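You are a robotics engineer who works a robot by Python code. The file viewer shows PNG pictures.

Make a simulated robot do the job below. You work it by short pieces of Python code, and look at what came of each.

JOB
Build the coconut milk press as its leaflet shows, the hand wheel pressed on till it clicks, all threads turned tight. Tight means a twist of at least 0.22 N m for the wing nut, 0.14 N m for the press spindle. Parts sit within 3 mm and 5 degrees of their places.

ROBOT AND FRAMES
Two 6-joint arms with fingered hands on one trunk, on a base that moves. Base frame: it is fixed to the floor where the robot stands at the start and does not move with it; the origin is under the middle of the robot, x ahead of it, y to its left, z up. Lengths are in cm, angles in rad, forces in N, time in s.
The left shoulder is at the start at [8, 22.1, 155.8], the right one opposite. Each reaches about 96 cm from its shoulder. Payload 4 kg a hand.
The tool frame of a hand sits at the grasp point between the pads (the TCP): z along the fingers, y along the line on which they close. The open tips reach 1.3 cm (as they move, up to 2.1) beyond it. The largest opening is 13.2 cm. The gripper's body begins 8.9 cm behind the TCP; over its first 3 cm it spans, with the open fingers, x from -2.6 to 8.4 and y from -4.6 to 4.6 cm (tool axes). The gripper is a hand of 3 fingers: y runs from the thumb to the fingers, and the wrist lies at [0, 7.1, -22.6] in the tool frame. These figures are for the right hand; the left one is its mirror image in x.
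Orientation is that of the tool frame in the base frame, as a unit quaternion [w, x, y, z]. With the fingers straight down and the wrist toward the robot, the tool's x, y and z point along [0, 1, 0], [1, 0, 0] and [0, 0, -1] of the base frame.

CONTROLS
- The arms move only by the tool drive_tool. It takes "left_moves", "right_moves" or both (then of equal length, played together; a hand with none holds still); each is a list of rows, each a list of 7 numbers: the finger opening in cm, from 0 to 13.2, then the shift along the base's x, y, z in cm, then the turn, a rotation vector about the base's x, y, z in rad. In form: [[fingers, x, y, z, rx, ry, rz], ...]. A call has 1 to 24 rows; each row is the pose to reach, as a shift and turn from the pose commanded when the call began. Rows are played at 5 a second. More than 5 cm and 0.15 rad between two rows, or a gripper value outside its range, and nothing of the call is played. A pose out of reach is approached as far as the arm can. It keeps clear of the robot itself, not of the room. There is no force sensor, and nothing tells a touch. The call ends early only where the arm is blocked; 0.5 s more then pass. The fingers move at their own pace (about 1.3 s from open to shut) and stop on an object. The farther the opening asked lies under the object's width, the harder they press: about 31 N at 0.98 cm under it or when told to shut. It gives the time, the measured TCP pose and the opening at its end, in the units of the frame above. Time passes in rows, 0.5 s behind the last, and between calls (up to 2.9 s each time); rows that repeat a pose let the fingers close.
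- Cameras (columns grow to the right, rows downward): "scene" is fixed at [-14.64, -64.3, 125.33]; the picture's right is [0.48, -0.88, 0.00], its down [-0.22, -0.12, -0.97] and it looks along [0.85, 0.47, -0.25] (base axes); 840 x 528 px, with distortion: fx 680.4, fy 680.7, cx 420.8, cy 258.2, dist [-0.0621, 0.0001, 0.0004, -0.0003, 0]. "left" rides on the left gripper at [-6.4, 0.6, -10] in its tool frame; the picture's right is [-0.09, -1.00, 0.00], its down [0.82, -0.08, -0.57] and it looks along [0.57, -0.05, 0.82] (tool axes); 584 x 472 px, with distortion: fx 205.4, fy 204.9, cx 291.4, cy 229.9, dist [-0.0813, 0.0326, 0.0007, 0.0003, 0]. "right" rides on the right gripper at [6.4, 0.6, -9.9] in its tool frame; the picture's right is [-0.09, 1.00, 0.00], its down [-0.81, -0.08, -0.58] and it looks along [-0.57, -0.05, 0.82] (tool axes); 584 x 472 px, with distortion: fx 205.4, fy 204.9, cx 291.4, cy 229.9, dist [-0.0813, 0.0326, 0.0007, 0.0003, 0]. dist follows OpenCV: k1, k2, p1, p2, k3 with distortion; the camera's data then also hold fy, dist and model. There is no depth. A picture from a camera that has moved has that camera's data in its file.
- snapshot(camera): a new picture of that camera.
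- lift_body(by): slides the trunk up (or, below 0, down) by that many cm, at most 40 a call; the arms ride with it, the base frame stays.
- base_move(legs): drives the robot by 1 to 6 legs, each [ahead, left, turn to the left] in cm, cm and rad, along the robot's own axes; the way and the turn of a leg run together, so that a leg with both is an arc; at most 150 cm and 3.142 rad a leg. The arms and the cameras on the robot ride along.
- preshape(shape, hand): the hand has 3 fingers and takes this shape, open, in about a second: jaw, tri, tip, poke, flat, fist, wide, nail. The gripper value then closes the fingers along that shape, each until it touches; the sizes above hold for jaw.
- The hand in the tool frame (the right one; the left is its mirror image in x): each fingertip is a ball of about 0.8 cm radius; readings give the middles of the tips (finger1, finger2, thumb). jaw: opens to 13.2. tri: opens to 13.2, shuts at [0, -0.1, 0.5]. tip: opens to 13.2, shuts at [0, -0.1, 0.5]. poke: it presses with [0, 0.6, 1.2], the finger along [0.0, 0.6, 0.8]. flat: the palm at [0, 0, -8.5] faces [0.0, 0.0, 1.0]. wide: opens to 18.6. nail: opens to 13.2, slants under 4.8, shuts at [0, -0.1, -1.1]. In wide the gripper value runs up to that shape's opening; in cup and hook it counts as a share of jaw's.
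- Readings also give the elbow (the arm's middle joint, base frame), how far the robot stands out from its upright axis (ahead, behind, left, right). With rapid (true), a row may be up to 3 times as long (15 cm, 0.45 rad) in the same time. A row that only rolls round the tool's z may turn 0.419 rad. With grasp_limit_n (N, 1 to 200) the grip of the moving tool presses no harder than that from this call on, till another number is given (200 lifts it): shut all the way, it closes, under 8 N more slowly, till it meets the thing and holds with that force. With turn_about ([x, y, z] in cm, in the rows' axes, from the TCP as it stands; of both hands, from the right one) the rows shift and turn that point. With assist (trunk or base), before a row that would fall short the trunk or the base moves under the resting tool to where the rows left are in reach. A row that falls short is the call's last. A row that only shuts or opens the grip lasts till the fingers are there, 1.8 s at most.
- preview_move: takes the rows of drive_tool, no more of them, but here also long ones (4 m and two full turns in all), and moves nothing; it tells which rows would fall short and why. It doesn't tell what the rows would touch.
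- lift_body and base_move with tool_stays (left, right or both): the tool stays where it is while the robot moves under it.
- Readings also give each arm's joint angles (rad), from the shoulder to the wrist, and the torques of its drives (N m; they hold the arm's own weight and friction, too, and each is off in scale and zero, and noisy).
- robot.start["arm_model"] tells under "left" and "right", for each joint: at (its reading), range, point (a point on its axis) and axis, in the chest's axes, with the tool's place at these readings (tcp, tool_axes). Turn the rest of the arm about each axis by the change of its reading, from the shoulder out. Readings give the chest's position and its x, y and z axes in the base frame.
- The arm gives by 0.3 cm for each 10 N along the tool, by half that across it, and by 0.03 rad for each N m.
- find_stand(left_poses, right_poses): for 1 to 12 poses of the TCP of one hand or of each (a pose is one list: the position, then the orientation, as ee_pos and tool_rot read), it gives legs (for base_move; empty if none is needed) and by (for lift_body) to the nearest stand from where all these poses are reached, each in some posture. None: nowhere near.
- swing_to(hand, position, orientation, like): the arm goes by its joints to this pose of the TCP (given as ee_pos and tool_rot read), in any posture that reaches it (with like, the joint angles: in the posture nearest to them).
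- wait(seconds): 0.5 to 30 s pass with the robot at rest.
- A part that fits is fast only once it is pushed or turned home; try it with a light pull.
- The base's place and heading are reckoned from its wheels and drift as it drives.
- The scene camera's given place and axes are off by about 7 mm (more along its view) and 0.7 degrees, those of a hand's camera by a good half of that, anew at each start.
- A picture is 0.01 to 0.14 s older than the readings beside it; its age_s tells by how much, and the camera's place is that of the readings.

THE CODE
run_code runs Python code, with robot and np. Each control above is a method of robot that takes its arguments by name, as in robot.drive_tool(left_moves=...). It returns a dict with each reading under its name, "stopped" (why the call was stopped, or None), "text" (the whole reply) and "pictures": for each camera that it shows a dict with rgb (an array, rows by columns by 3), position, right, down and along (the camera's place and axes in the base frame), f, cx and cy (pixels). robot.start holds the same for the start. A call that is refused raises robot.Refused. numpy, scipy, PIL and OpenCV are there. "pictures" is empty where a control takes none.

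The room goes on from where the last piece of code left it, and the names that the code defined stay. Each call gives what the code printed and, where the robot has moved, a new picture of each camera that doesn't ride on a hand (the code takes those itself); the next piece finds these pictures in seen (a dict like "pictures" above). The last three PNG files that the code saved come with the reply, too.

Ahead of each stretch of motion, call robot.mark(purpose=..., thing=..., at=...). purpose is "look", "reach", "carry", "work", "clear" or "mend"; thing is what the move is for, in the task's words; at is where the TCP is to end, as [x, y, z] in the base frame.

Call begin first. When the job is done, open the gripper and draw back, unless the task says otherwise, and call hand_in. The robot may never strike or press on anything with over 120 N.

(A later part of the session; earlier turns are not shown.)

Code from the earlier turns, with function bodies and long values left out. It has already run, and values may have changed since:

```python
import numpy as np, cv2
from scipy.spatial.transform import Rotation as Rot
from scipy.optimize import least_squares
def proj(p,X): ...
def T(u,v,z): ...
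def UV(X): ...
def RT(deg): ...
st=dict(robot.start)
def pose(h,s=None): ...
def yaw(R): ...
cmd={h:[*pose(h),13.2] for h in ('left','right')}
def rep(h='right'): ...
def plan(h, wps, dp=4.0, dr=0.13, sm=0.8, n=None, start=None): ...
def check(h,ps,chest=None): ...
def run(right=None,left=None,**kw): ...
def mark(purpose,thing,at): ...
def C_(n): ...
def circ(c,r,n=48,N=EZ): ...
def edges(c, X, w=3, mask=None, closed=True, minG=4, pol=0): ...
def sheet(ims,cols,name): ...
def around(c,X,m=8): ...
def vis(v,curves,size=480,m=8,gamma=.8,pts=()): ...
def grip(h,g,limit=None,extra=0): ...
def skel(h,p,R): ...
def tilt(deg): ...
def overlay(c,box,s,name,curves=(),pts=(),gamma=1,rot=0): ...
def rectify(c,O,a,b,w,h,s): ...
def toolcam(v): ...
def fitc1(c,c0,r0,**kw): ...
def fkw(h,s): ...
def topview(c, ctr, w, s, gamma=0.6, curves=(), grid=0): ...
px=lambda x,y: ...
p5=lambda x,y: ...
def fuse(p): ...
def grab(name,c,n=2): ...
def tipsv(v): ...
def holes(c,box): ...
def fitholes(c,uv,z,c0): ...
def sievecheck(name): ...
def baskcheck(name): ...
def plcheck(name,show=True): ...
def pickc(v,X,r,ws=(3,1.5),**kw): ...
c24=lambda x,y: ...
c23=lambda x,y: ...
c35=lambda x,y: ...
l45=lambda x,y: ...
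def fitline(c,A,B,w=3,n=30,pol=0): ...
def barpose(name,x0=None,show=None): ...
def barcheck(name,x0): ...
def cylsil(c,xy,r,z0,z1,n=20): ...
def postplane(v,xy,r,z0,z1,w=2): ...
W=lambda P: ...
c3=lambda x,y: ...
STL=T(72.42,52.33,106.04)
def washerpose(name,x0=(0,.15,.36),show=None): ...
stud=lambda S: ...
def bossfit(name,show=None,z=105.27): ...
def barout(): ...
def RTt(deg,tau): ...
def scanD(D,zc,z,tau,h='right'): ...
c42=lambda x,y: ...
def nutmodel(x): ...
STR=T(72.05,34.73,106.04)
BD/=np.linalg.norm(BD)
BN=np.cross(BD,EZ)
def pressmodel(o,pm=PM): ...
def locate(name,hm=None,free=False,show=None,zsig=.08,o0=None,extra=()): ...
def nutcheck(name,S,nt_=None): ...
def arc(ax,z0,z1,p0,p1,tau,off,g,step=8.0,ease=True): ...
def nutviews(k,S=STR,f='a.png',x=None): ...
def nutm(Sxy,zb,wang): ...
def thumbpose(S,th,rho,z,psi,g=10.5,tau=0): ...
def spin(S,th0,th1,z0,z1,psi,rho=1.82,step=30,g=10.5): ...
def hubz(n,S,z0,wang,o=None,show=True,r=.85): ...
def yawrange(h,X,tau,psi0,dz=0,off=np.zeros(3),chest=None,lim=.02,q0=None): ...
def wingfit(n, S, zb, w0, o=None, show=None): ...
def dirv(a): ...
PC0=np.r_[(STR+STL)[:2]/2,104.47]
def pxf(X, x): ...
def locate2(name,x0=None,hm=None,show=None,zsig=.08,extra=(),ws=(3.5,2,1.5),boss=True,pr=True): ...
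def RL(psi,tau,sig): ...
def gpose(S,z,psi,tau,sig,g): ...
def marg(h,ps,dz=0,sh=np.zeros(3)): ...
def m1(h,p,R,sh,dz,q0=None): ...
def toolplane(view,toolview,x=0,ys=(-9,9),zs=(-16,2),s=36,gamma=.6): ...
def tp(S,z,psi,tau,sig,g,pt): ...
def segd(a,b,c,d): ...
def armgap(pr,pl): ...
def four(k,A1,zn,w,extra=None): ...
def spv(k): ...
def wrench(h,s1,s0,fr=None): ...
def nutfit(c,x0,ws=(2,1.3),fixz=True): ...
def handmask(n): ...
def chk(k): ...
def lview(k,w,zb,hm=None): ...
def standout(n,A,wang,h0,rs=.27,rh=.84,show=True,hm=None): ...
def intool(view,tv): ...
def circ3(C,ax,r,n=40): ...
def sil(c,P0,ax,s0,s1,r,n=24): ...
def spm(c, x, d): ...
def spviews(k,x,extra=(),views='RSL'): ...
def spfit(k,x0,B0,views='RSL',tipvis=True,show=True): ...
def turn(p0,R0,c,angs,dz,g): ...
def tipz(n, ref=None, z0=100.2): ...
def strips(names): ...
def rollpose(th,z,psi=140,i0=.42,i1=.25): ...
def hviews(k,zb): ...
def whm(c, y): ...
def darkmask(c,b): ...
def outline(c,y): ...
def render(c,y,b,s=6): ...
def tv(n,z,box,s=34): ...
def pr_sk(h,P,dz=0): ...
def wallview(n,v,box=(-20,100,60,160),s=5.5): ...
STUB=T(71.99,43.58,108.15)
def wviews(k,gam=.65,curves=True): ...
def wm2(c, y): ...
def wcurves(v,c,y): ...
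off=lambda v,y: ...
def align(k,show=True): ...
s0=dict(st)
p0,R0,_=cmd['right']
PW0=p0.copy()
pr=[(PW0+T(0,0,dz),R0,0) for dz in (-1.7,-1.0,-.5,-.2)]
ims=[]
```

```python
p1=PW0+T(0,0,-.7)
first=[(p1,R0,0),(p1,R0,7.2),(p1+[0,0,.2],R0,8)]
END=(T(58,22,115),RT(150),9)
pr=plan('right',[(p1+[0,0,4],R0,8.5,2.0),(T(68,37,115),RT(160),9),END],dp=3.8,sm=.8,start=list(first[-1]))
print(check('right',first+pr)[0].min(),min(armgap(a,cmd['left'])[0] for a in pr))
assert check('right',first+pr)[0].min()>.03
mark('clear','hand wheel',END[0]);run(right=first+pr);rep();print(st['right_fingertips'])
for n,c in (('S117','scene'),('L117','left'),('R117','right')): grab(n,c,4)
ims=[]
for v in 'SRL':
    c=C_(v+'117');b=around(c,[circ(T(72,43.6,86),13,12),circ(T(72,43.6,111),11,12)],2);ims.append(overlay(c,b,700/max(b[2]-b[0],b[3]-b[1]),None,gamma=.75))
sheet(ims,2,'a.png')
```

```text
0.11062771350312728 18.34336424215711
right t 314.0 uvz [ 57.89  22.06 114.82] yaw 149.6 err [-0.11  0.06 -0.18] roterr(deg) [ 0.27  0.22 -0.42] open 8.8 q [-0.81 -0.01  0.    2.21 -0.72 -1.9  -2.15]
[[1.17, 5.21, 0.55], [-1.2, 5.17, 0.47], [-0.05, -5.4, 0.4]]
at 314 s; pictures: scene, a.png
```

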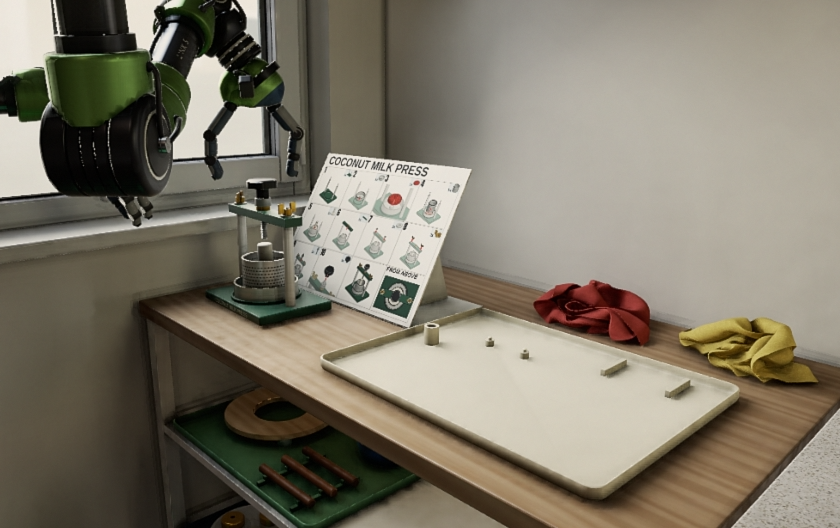

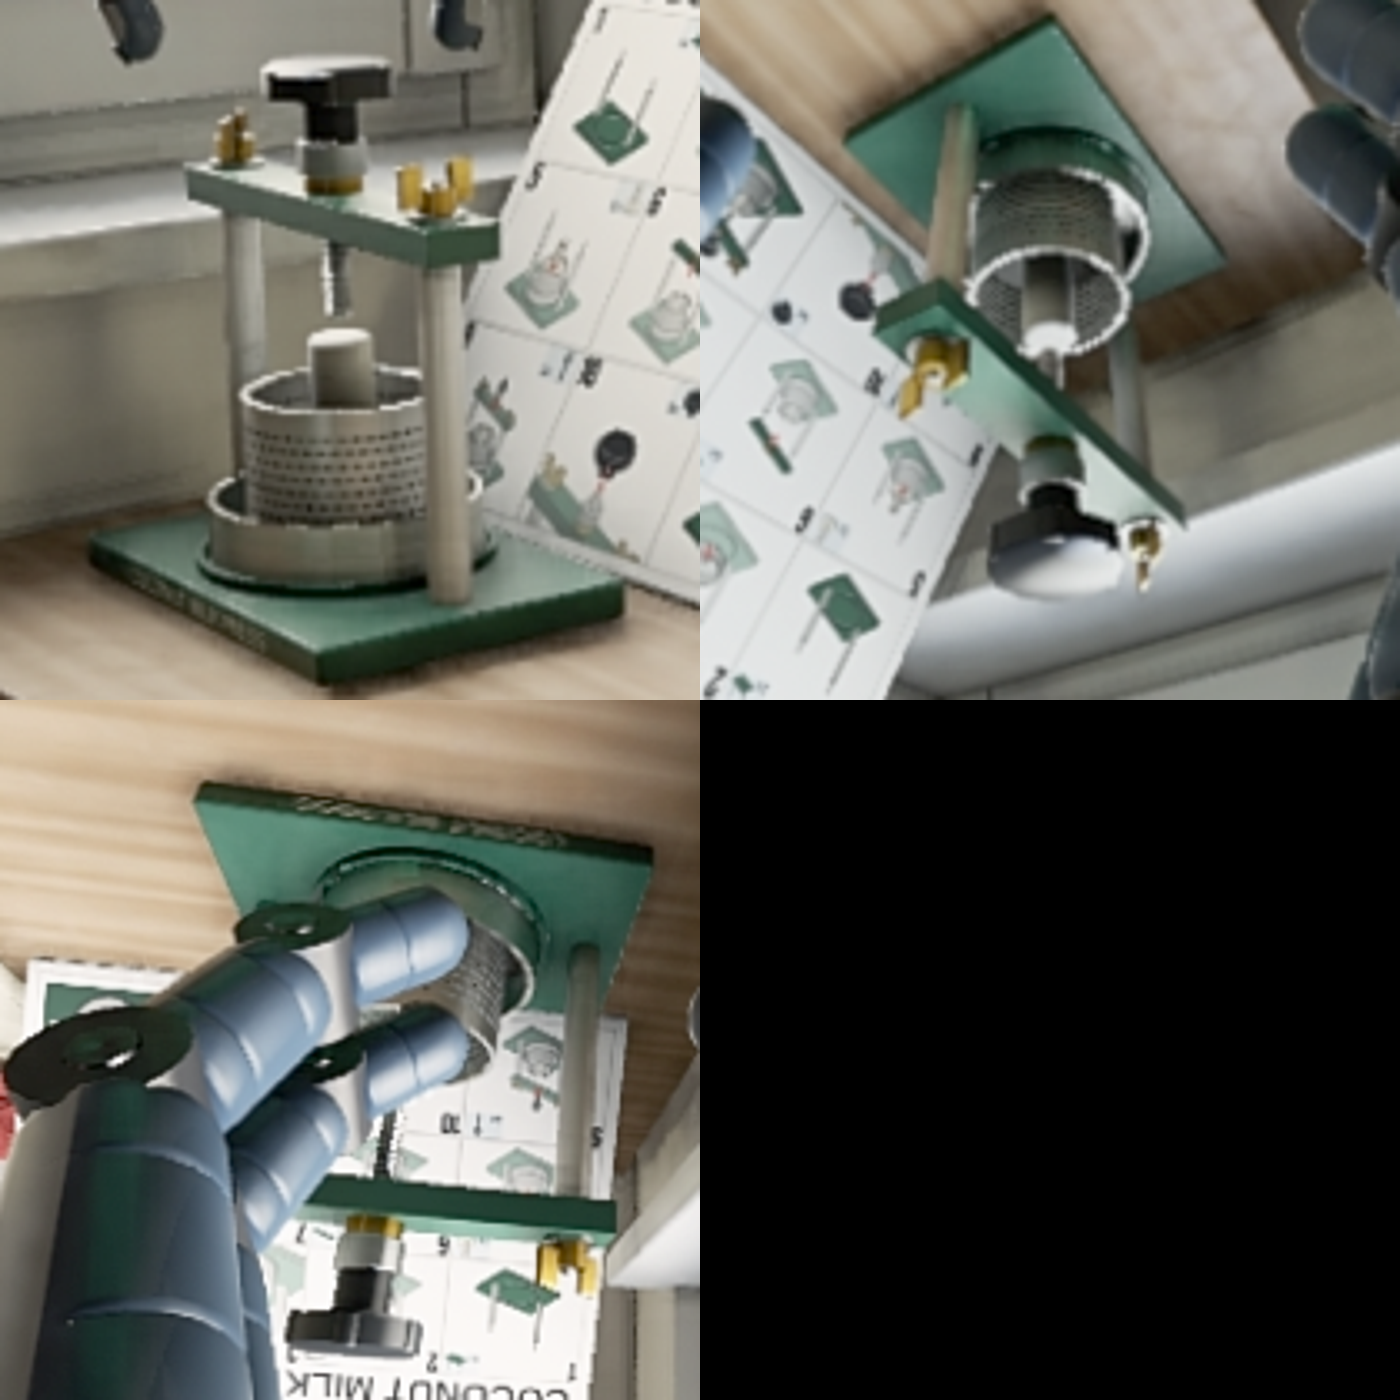

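```python
A=T(71.97,43.58,0)
def rimfit(names,z,r,pol=0,free_r=True):
    y=np.r_[A[:2],z,r]
    for w in (3,1.6,1.2):
        dat=[]
        for n in names:
            c=C_(n);X=circ(y[:3],y[3],72);uv=proj(c,X).round().astype(int);mk=np.ones(72,bool)
            if n[0]!='S':
                hm=handmask(n);mk=~hm[np.clip(uv[:,1],0,471),np.clip(uv[:,0],0,583)]
            dat.append((c,)+edges(c,X,w,mk,minG=4,pol=pol))
        res=lambda y:np.concatenate([np.sum((proj(c,circ(y[:3],y[3],72)[I])-E)*N,1) for c,E,N,I in dat if len(I)])
        s=least_squares(res,y,loss='cauchy',f_scale=.3);y=s.x
    print('centre - axis',UV(np.r_[y[:2],0]-A)[:2],'z %.2f r %.2f'%(y[2],y[3]),'med %.2f'%np.median(abs(s.fun)));return y
names=['R117','R106','R103','L74','L85','L90','S117']
c=C_('S117');
ys=[rimfit(names,97.9,1.45,-1),rimfit(names,95.7,4.3,-1),rimfit(names,91.4,6.2,-1)]
M=[circ(y[:3],y[3],72) for y in ys]
sheet([vis(n,M,460,6) for n in ('R117','R106','R103','L74','L90','S117')],3,'a.png')
```

```text
centre - axis [0.05 0.36] z 97.88 r 1.43 med 0.38
centre - axis [ 0.08 -0.02] z 95.68 r 4.46 med 0.33
centre - axis [-0.09  0.13] z 90.97 r 6.03 med 0.35
at 314 s; pictures: a.png
```

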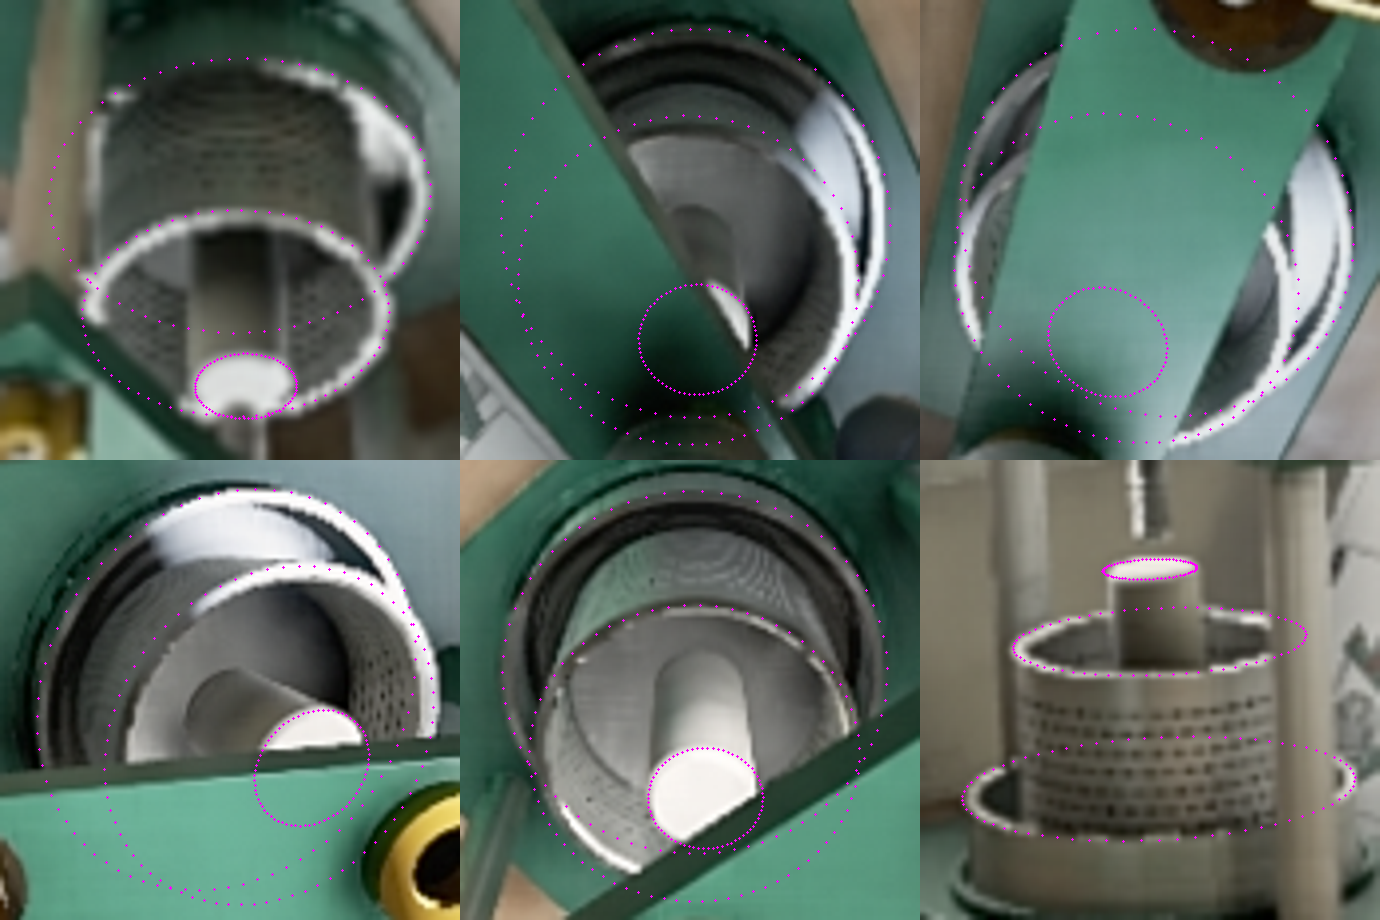

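```python
def regcam(n,x0=None):
    hm=handmask(n);x=locate2(n,x0,hm=hm,zsig=.04,pr=False,boss=int(n[1:])<97)
    # camera moved into the press-model frame (the frame of STR/STL/BOSS)
    c=dict(C_(n));Q=Rot.from_rotvec([0,0,-x[3]]).as_matrix()
    c['position']=Q@(c['position']-PC0-x[:3])+PC0
    for k in('right','down','along'): c[k]=Q@c[k]
    return c,hm
def barmask(c):
    m=np.zeros((472,584),np.uint8);a=np.r_[STR[:2],0]-2.15*BD;b=np.r_[STL[:2],0]+2.15*BD
    for t in np.linspace(0,1,21)[:-1]:
        p,q=a+(b-a)*t,a+(b-a)*(t+.05)
        X=np.array([e+s*1.85*BN+[0,0,z] for e in (p,q) for s in (1,-1) for z in (102.9,104.6)])
        if ((X-c['position'])@c['along']).min()<2: continue
        uv=proj(c,X);cv2.fillConvexPoly(m,cv2.convexHull(uv.round().astype(np.int32)),1)
    return cv2.dilate(m,np.ones((3,3),np.uint8))>0
RC_={}
for n in ['R65','R66','R67','R68']: RC_[n]=regcam(n,np.zeros(4))
for n in ['R70','R73','L74','L75','L89','L90','L91','R101','R106','R117']: RC_[n]=regcam(n)
AX0=np.r_[PC0[:2],0]+T(-.04,.06,0)
def fitreg(names,z,r,pol,fixr=False,c0=None,ws=(3,1.6,1.2),show=None):
    y=np.r_[(AX0 if c0 is None else c0)[:2],z,r];masks={n:RC_[n][1]|barmask(RC_[n][0]) for n in names}
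    for w in ws:
        dat=[]
        for n in names:
            c=RC_[n][0];X=circ(y[:3],y[3],72);uv=proj(c,X).round().astype(int);mk=~masks[n][np.clip(uv[:,1],0,471),np.clip(uv[:,0],0,583)]
            dat.append((c,)+edges(c,X,w,mk,minG=6,pol=pol))
        res=lambda y:np.concatenate([np.sum((proj(c,circ(y[:3],y[3],72)[I])-E)*N,1) for c,E,N,I in dat if len(I)])
        s=least_squares(res,y,loss='cauchy',f_scale=.3);y=s.x
    print(names,'off axis',UV(np.r_[y[:2],0]-AX0)[:2],'z %.2f r %.2f'%(y[2],y[3]),'med %.2f'%np.median(abs(s.fun)),[len(d[3]) for d in dat])
    if show: sheet([overlay(c,around(c,[circ(y[:3],y[3],20)],6),345/(lambda b:b[2]-b[0])(around(c,[circ(y[:3],y[3],20)],6)),None,[circ(y[:3],y[3],72)],E if len(I) else [],gamma=.8) for c,E,N,I in dat],4,show)
    return y
after=['R70','R73','L74','L75','L89','L90','L91','R101','R106','R117']
yp=fitreg(after,97.9,1.43,-1,show='a.png');fitreg(['R65','R66','R67','R68','R70','R73','R101','R106','R117'],97.9,1.43,-1)
yb=fitreg(after,95.7,4.3,-1,show='b.png');yo=fitreg(after,91.0,6.0,-1,show='c.png')
```

```text
['R70', 'R73', 'L74', 'L75', 'L89', 'L90', 'L91', 'R101', 'R106', 'R117'] off axis [0.08 0.18] z 97.91 r 1.35 med 0.30 [58, 48, 21, 24, 35, 38, 35, 53, 3, 53]
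['R65', 'R66', 'R67', 'R68', 'R70', 'R73', 'R101', 'R106', 'R117'] off axis [0.03 0.21] z 97.95 r 1.32 med 0.28 [52, 50, 50, 40, 61, 53, 53, 4, 53]
['R70', 'R73', 'L74', 'L75', 'L89', 'L90', 'L91', 'R101', 'R106', 'R117'] off axis [-0.13  0.04] z 95.97 r 4.19 med 0.41 [44, 40, 28, 29, 19, 27, 23, 27, 21, 30]
['R70', 'R73', 'L74', 'L75', 'L89', 'L90', 'L91', 'R101', 'R106', 'R117'] off axis [ 0.   -0.03] z 91.13 r 6.00 med 0.29 [41, 39, 32, 31, 24, 27, 28, 38, 30, 27]
at 314 s; pictures: a.png, b.png, c.png
```

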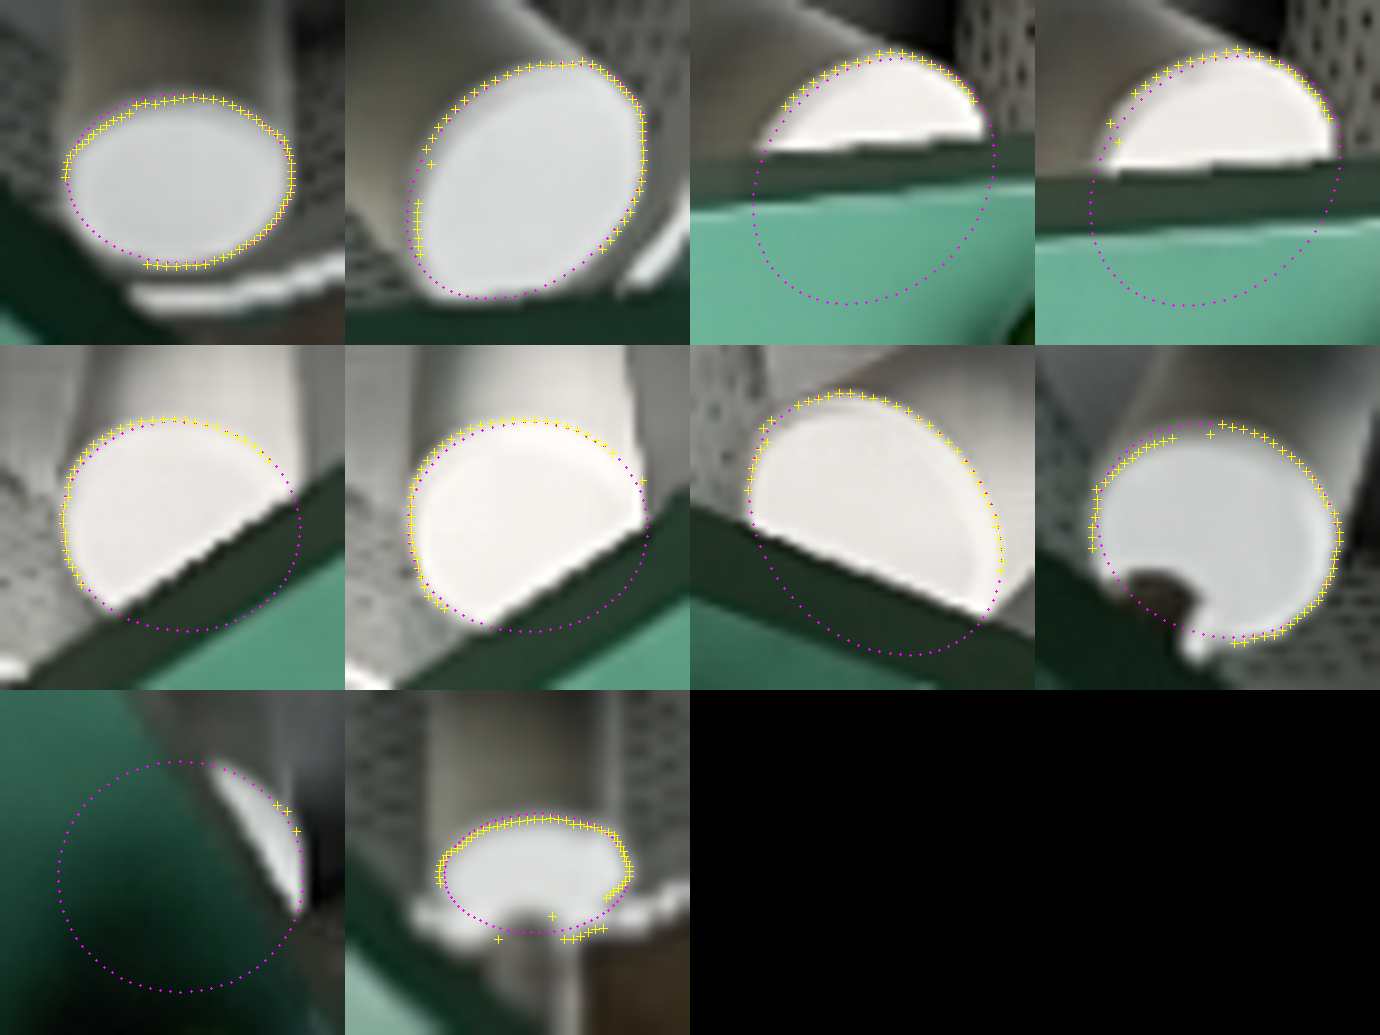

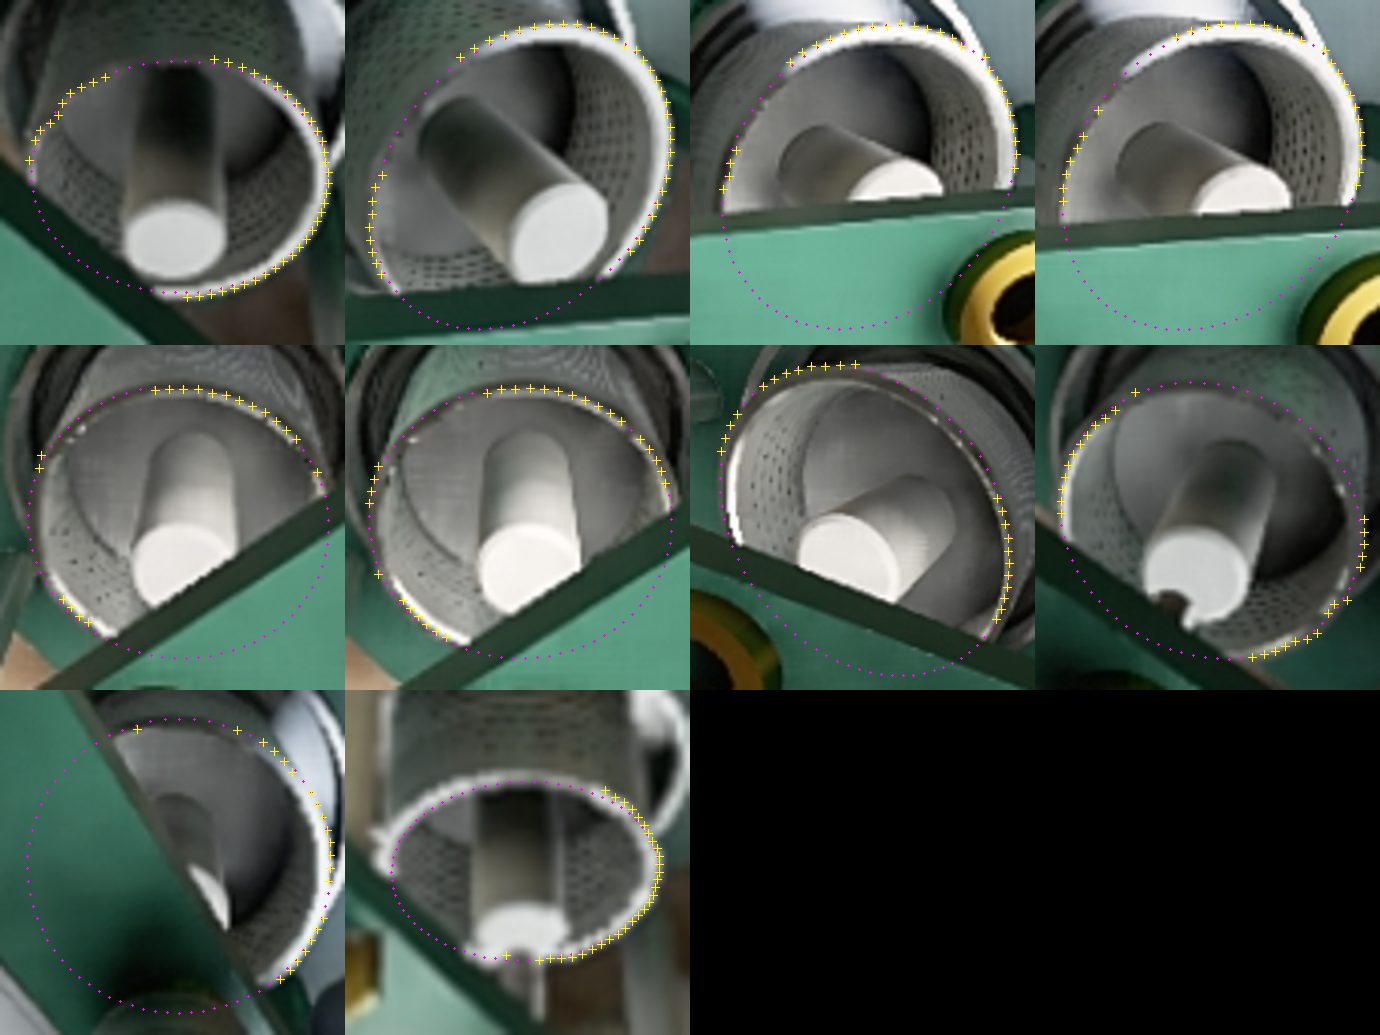

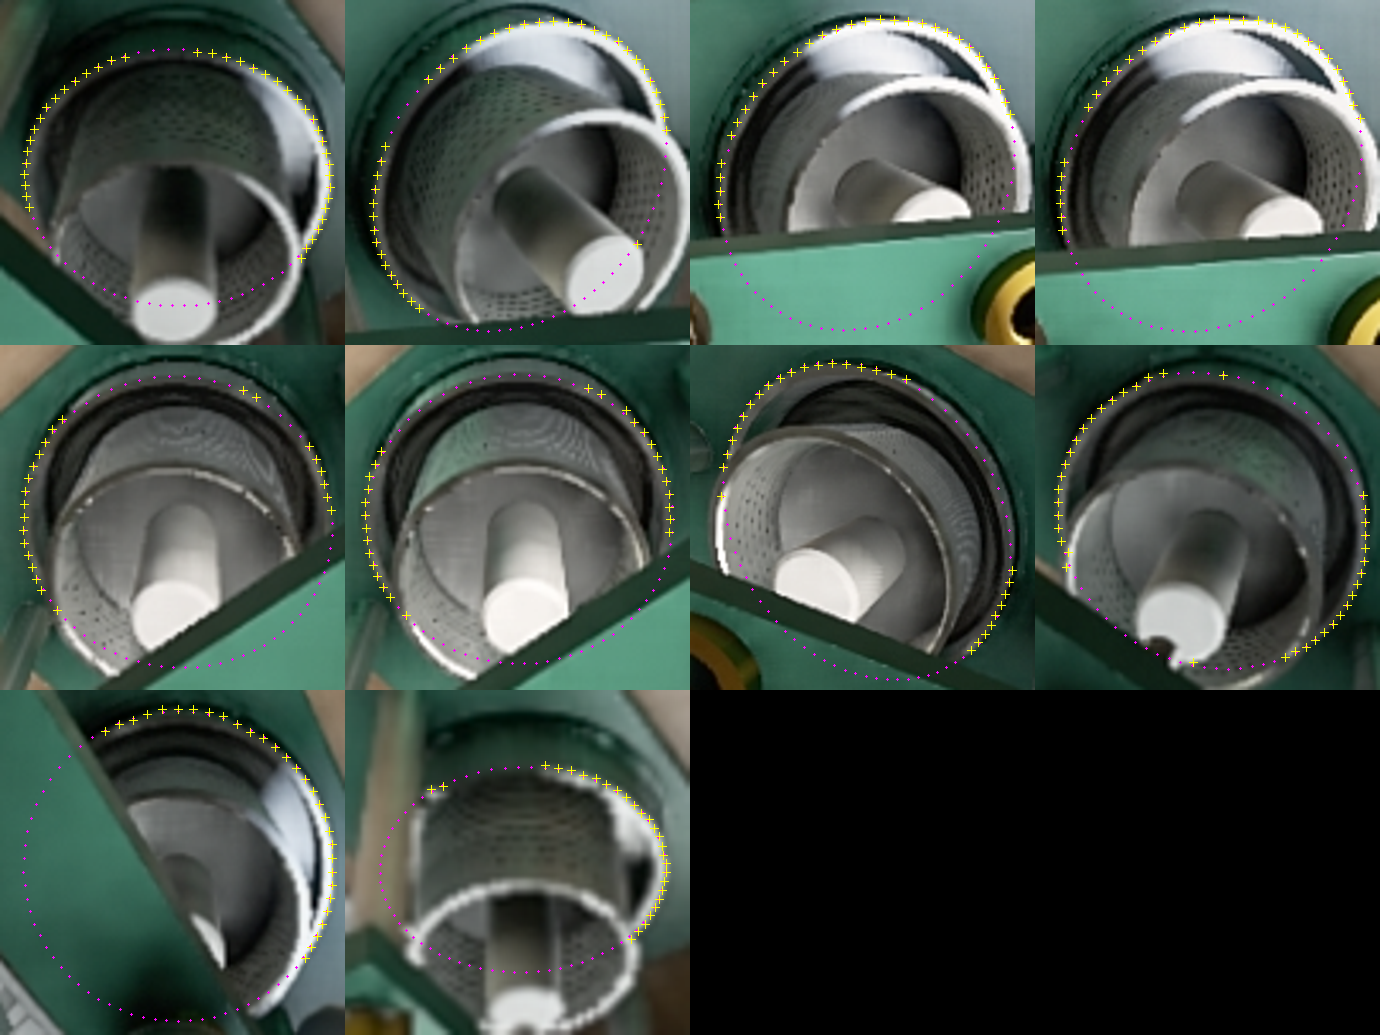

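```python
from PIL import Image
r = robot.snapshot(camera="scene")
p = r["pictures"]["scene"]
im = Image.fromarray(np.asarray(p["rgb"]).astype("uint8"))
im = im.resize((im.width*2, im.height*2), Image.LANCZOS)
im.save("final_scene.png")
print(r["text"][:800])
```

```text
taken
at 314 s; pictures: final_scene.png
```

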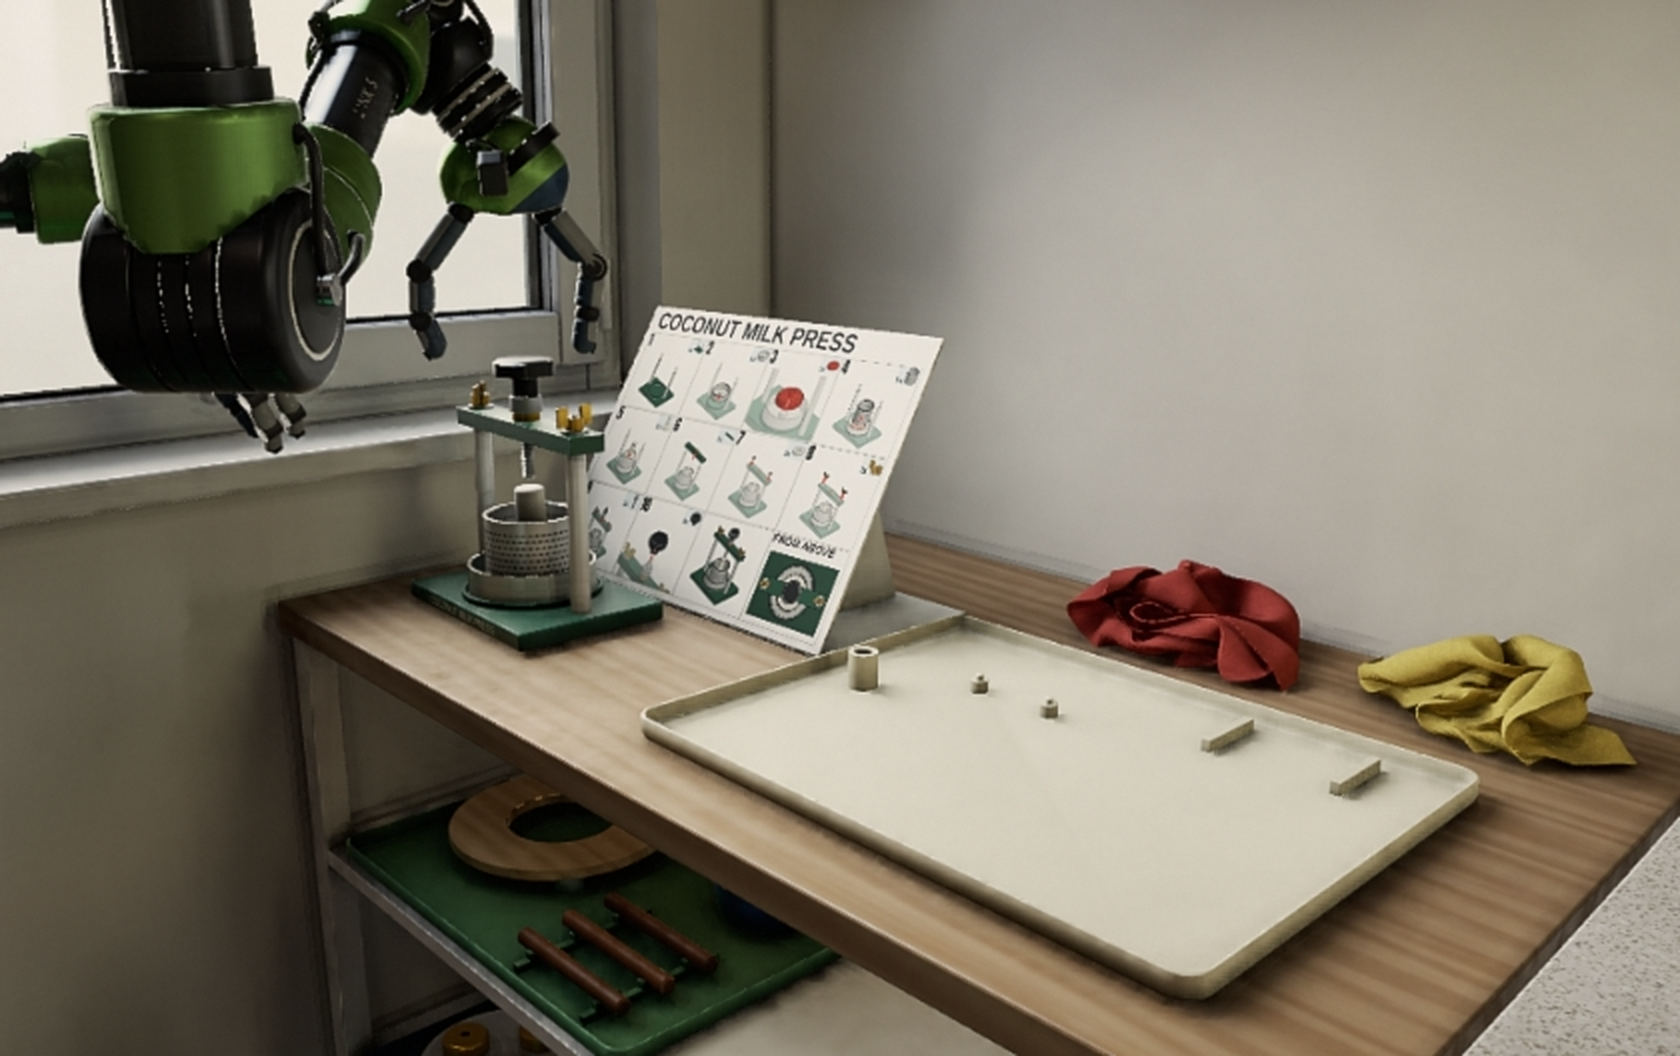

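Request:
hand_in()

```text
Handed in.
```

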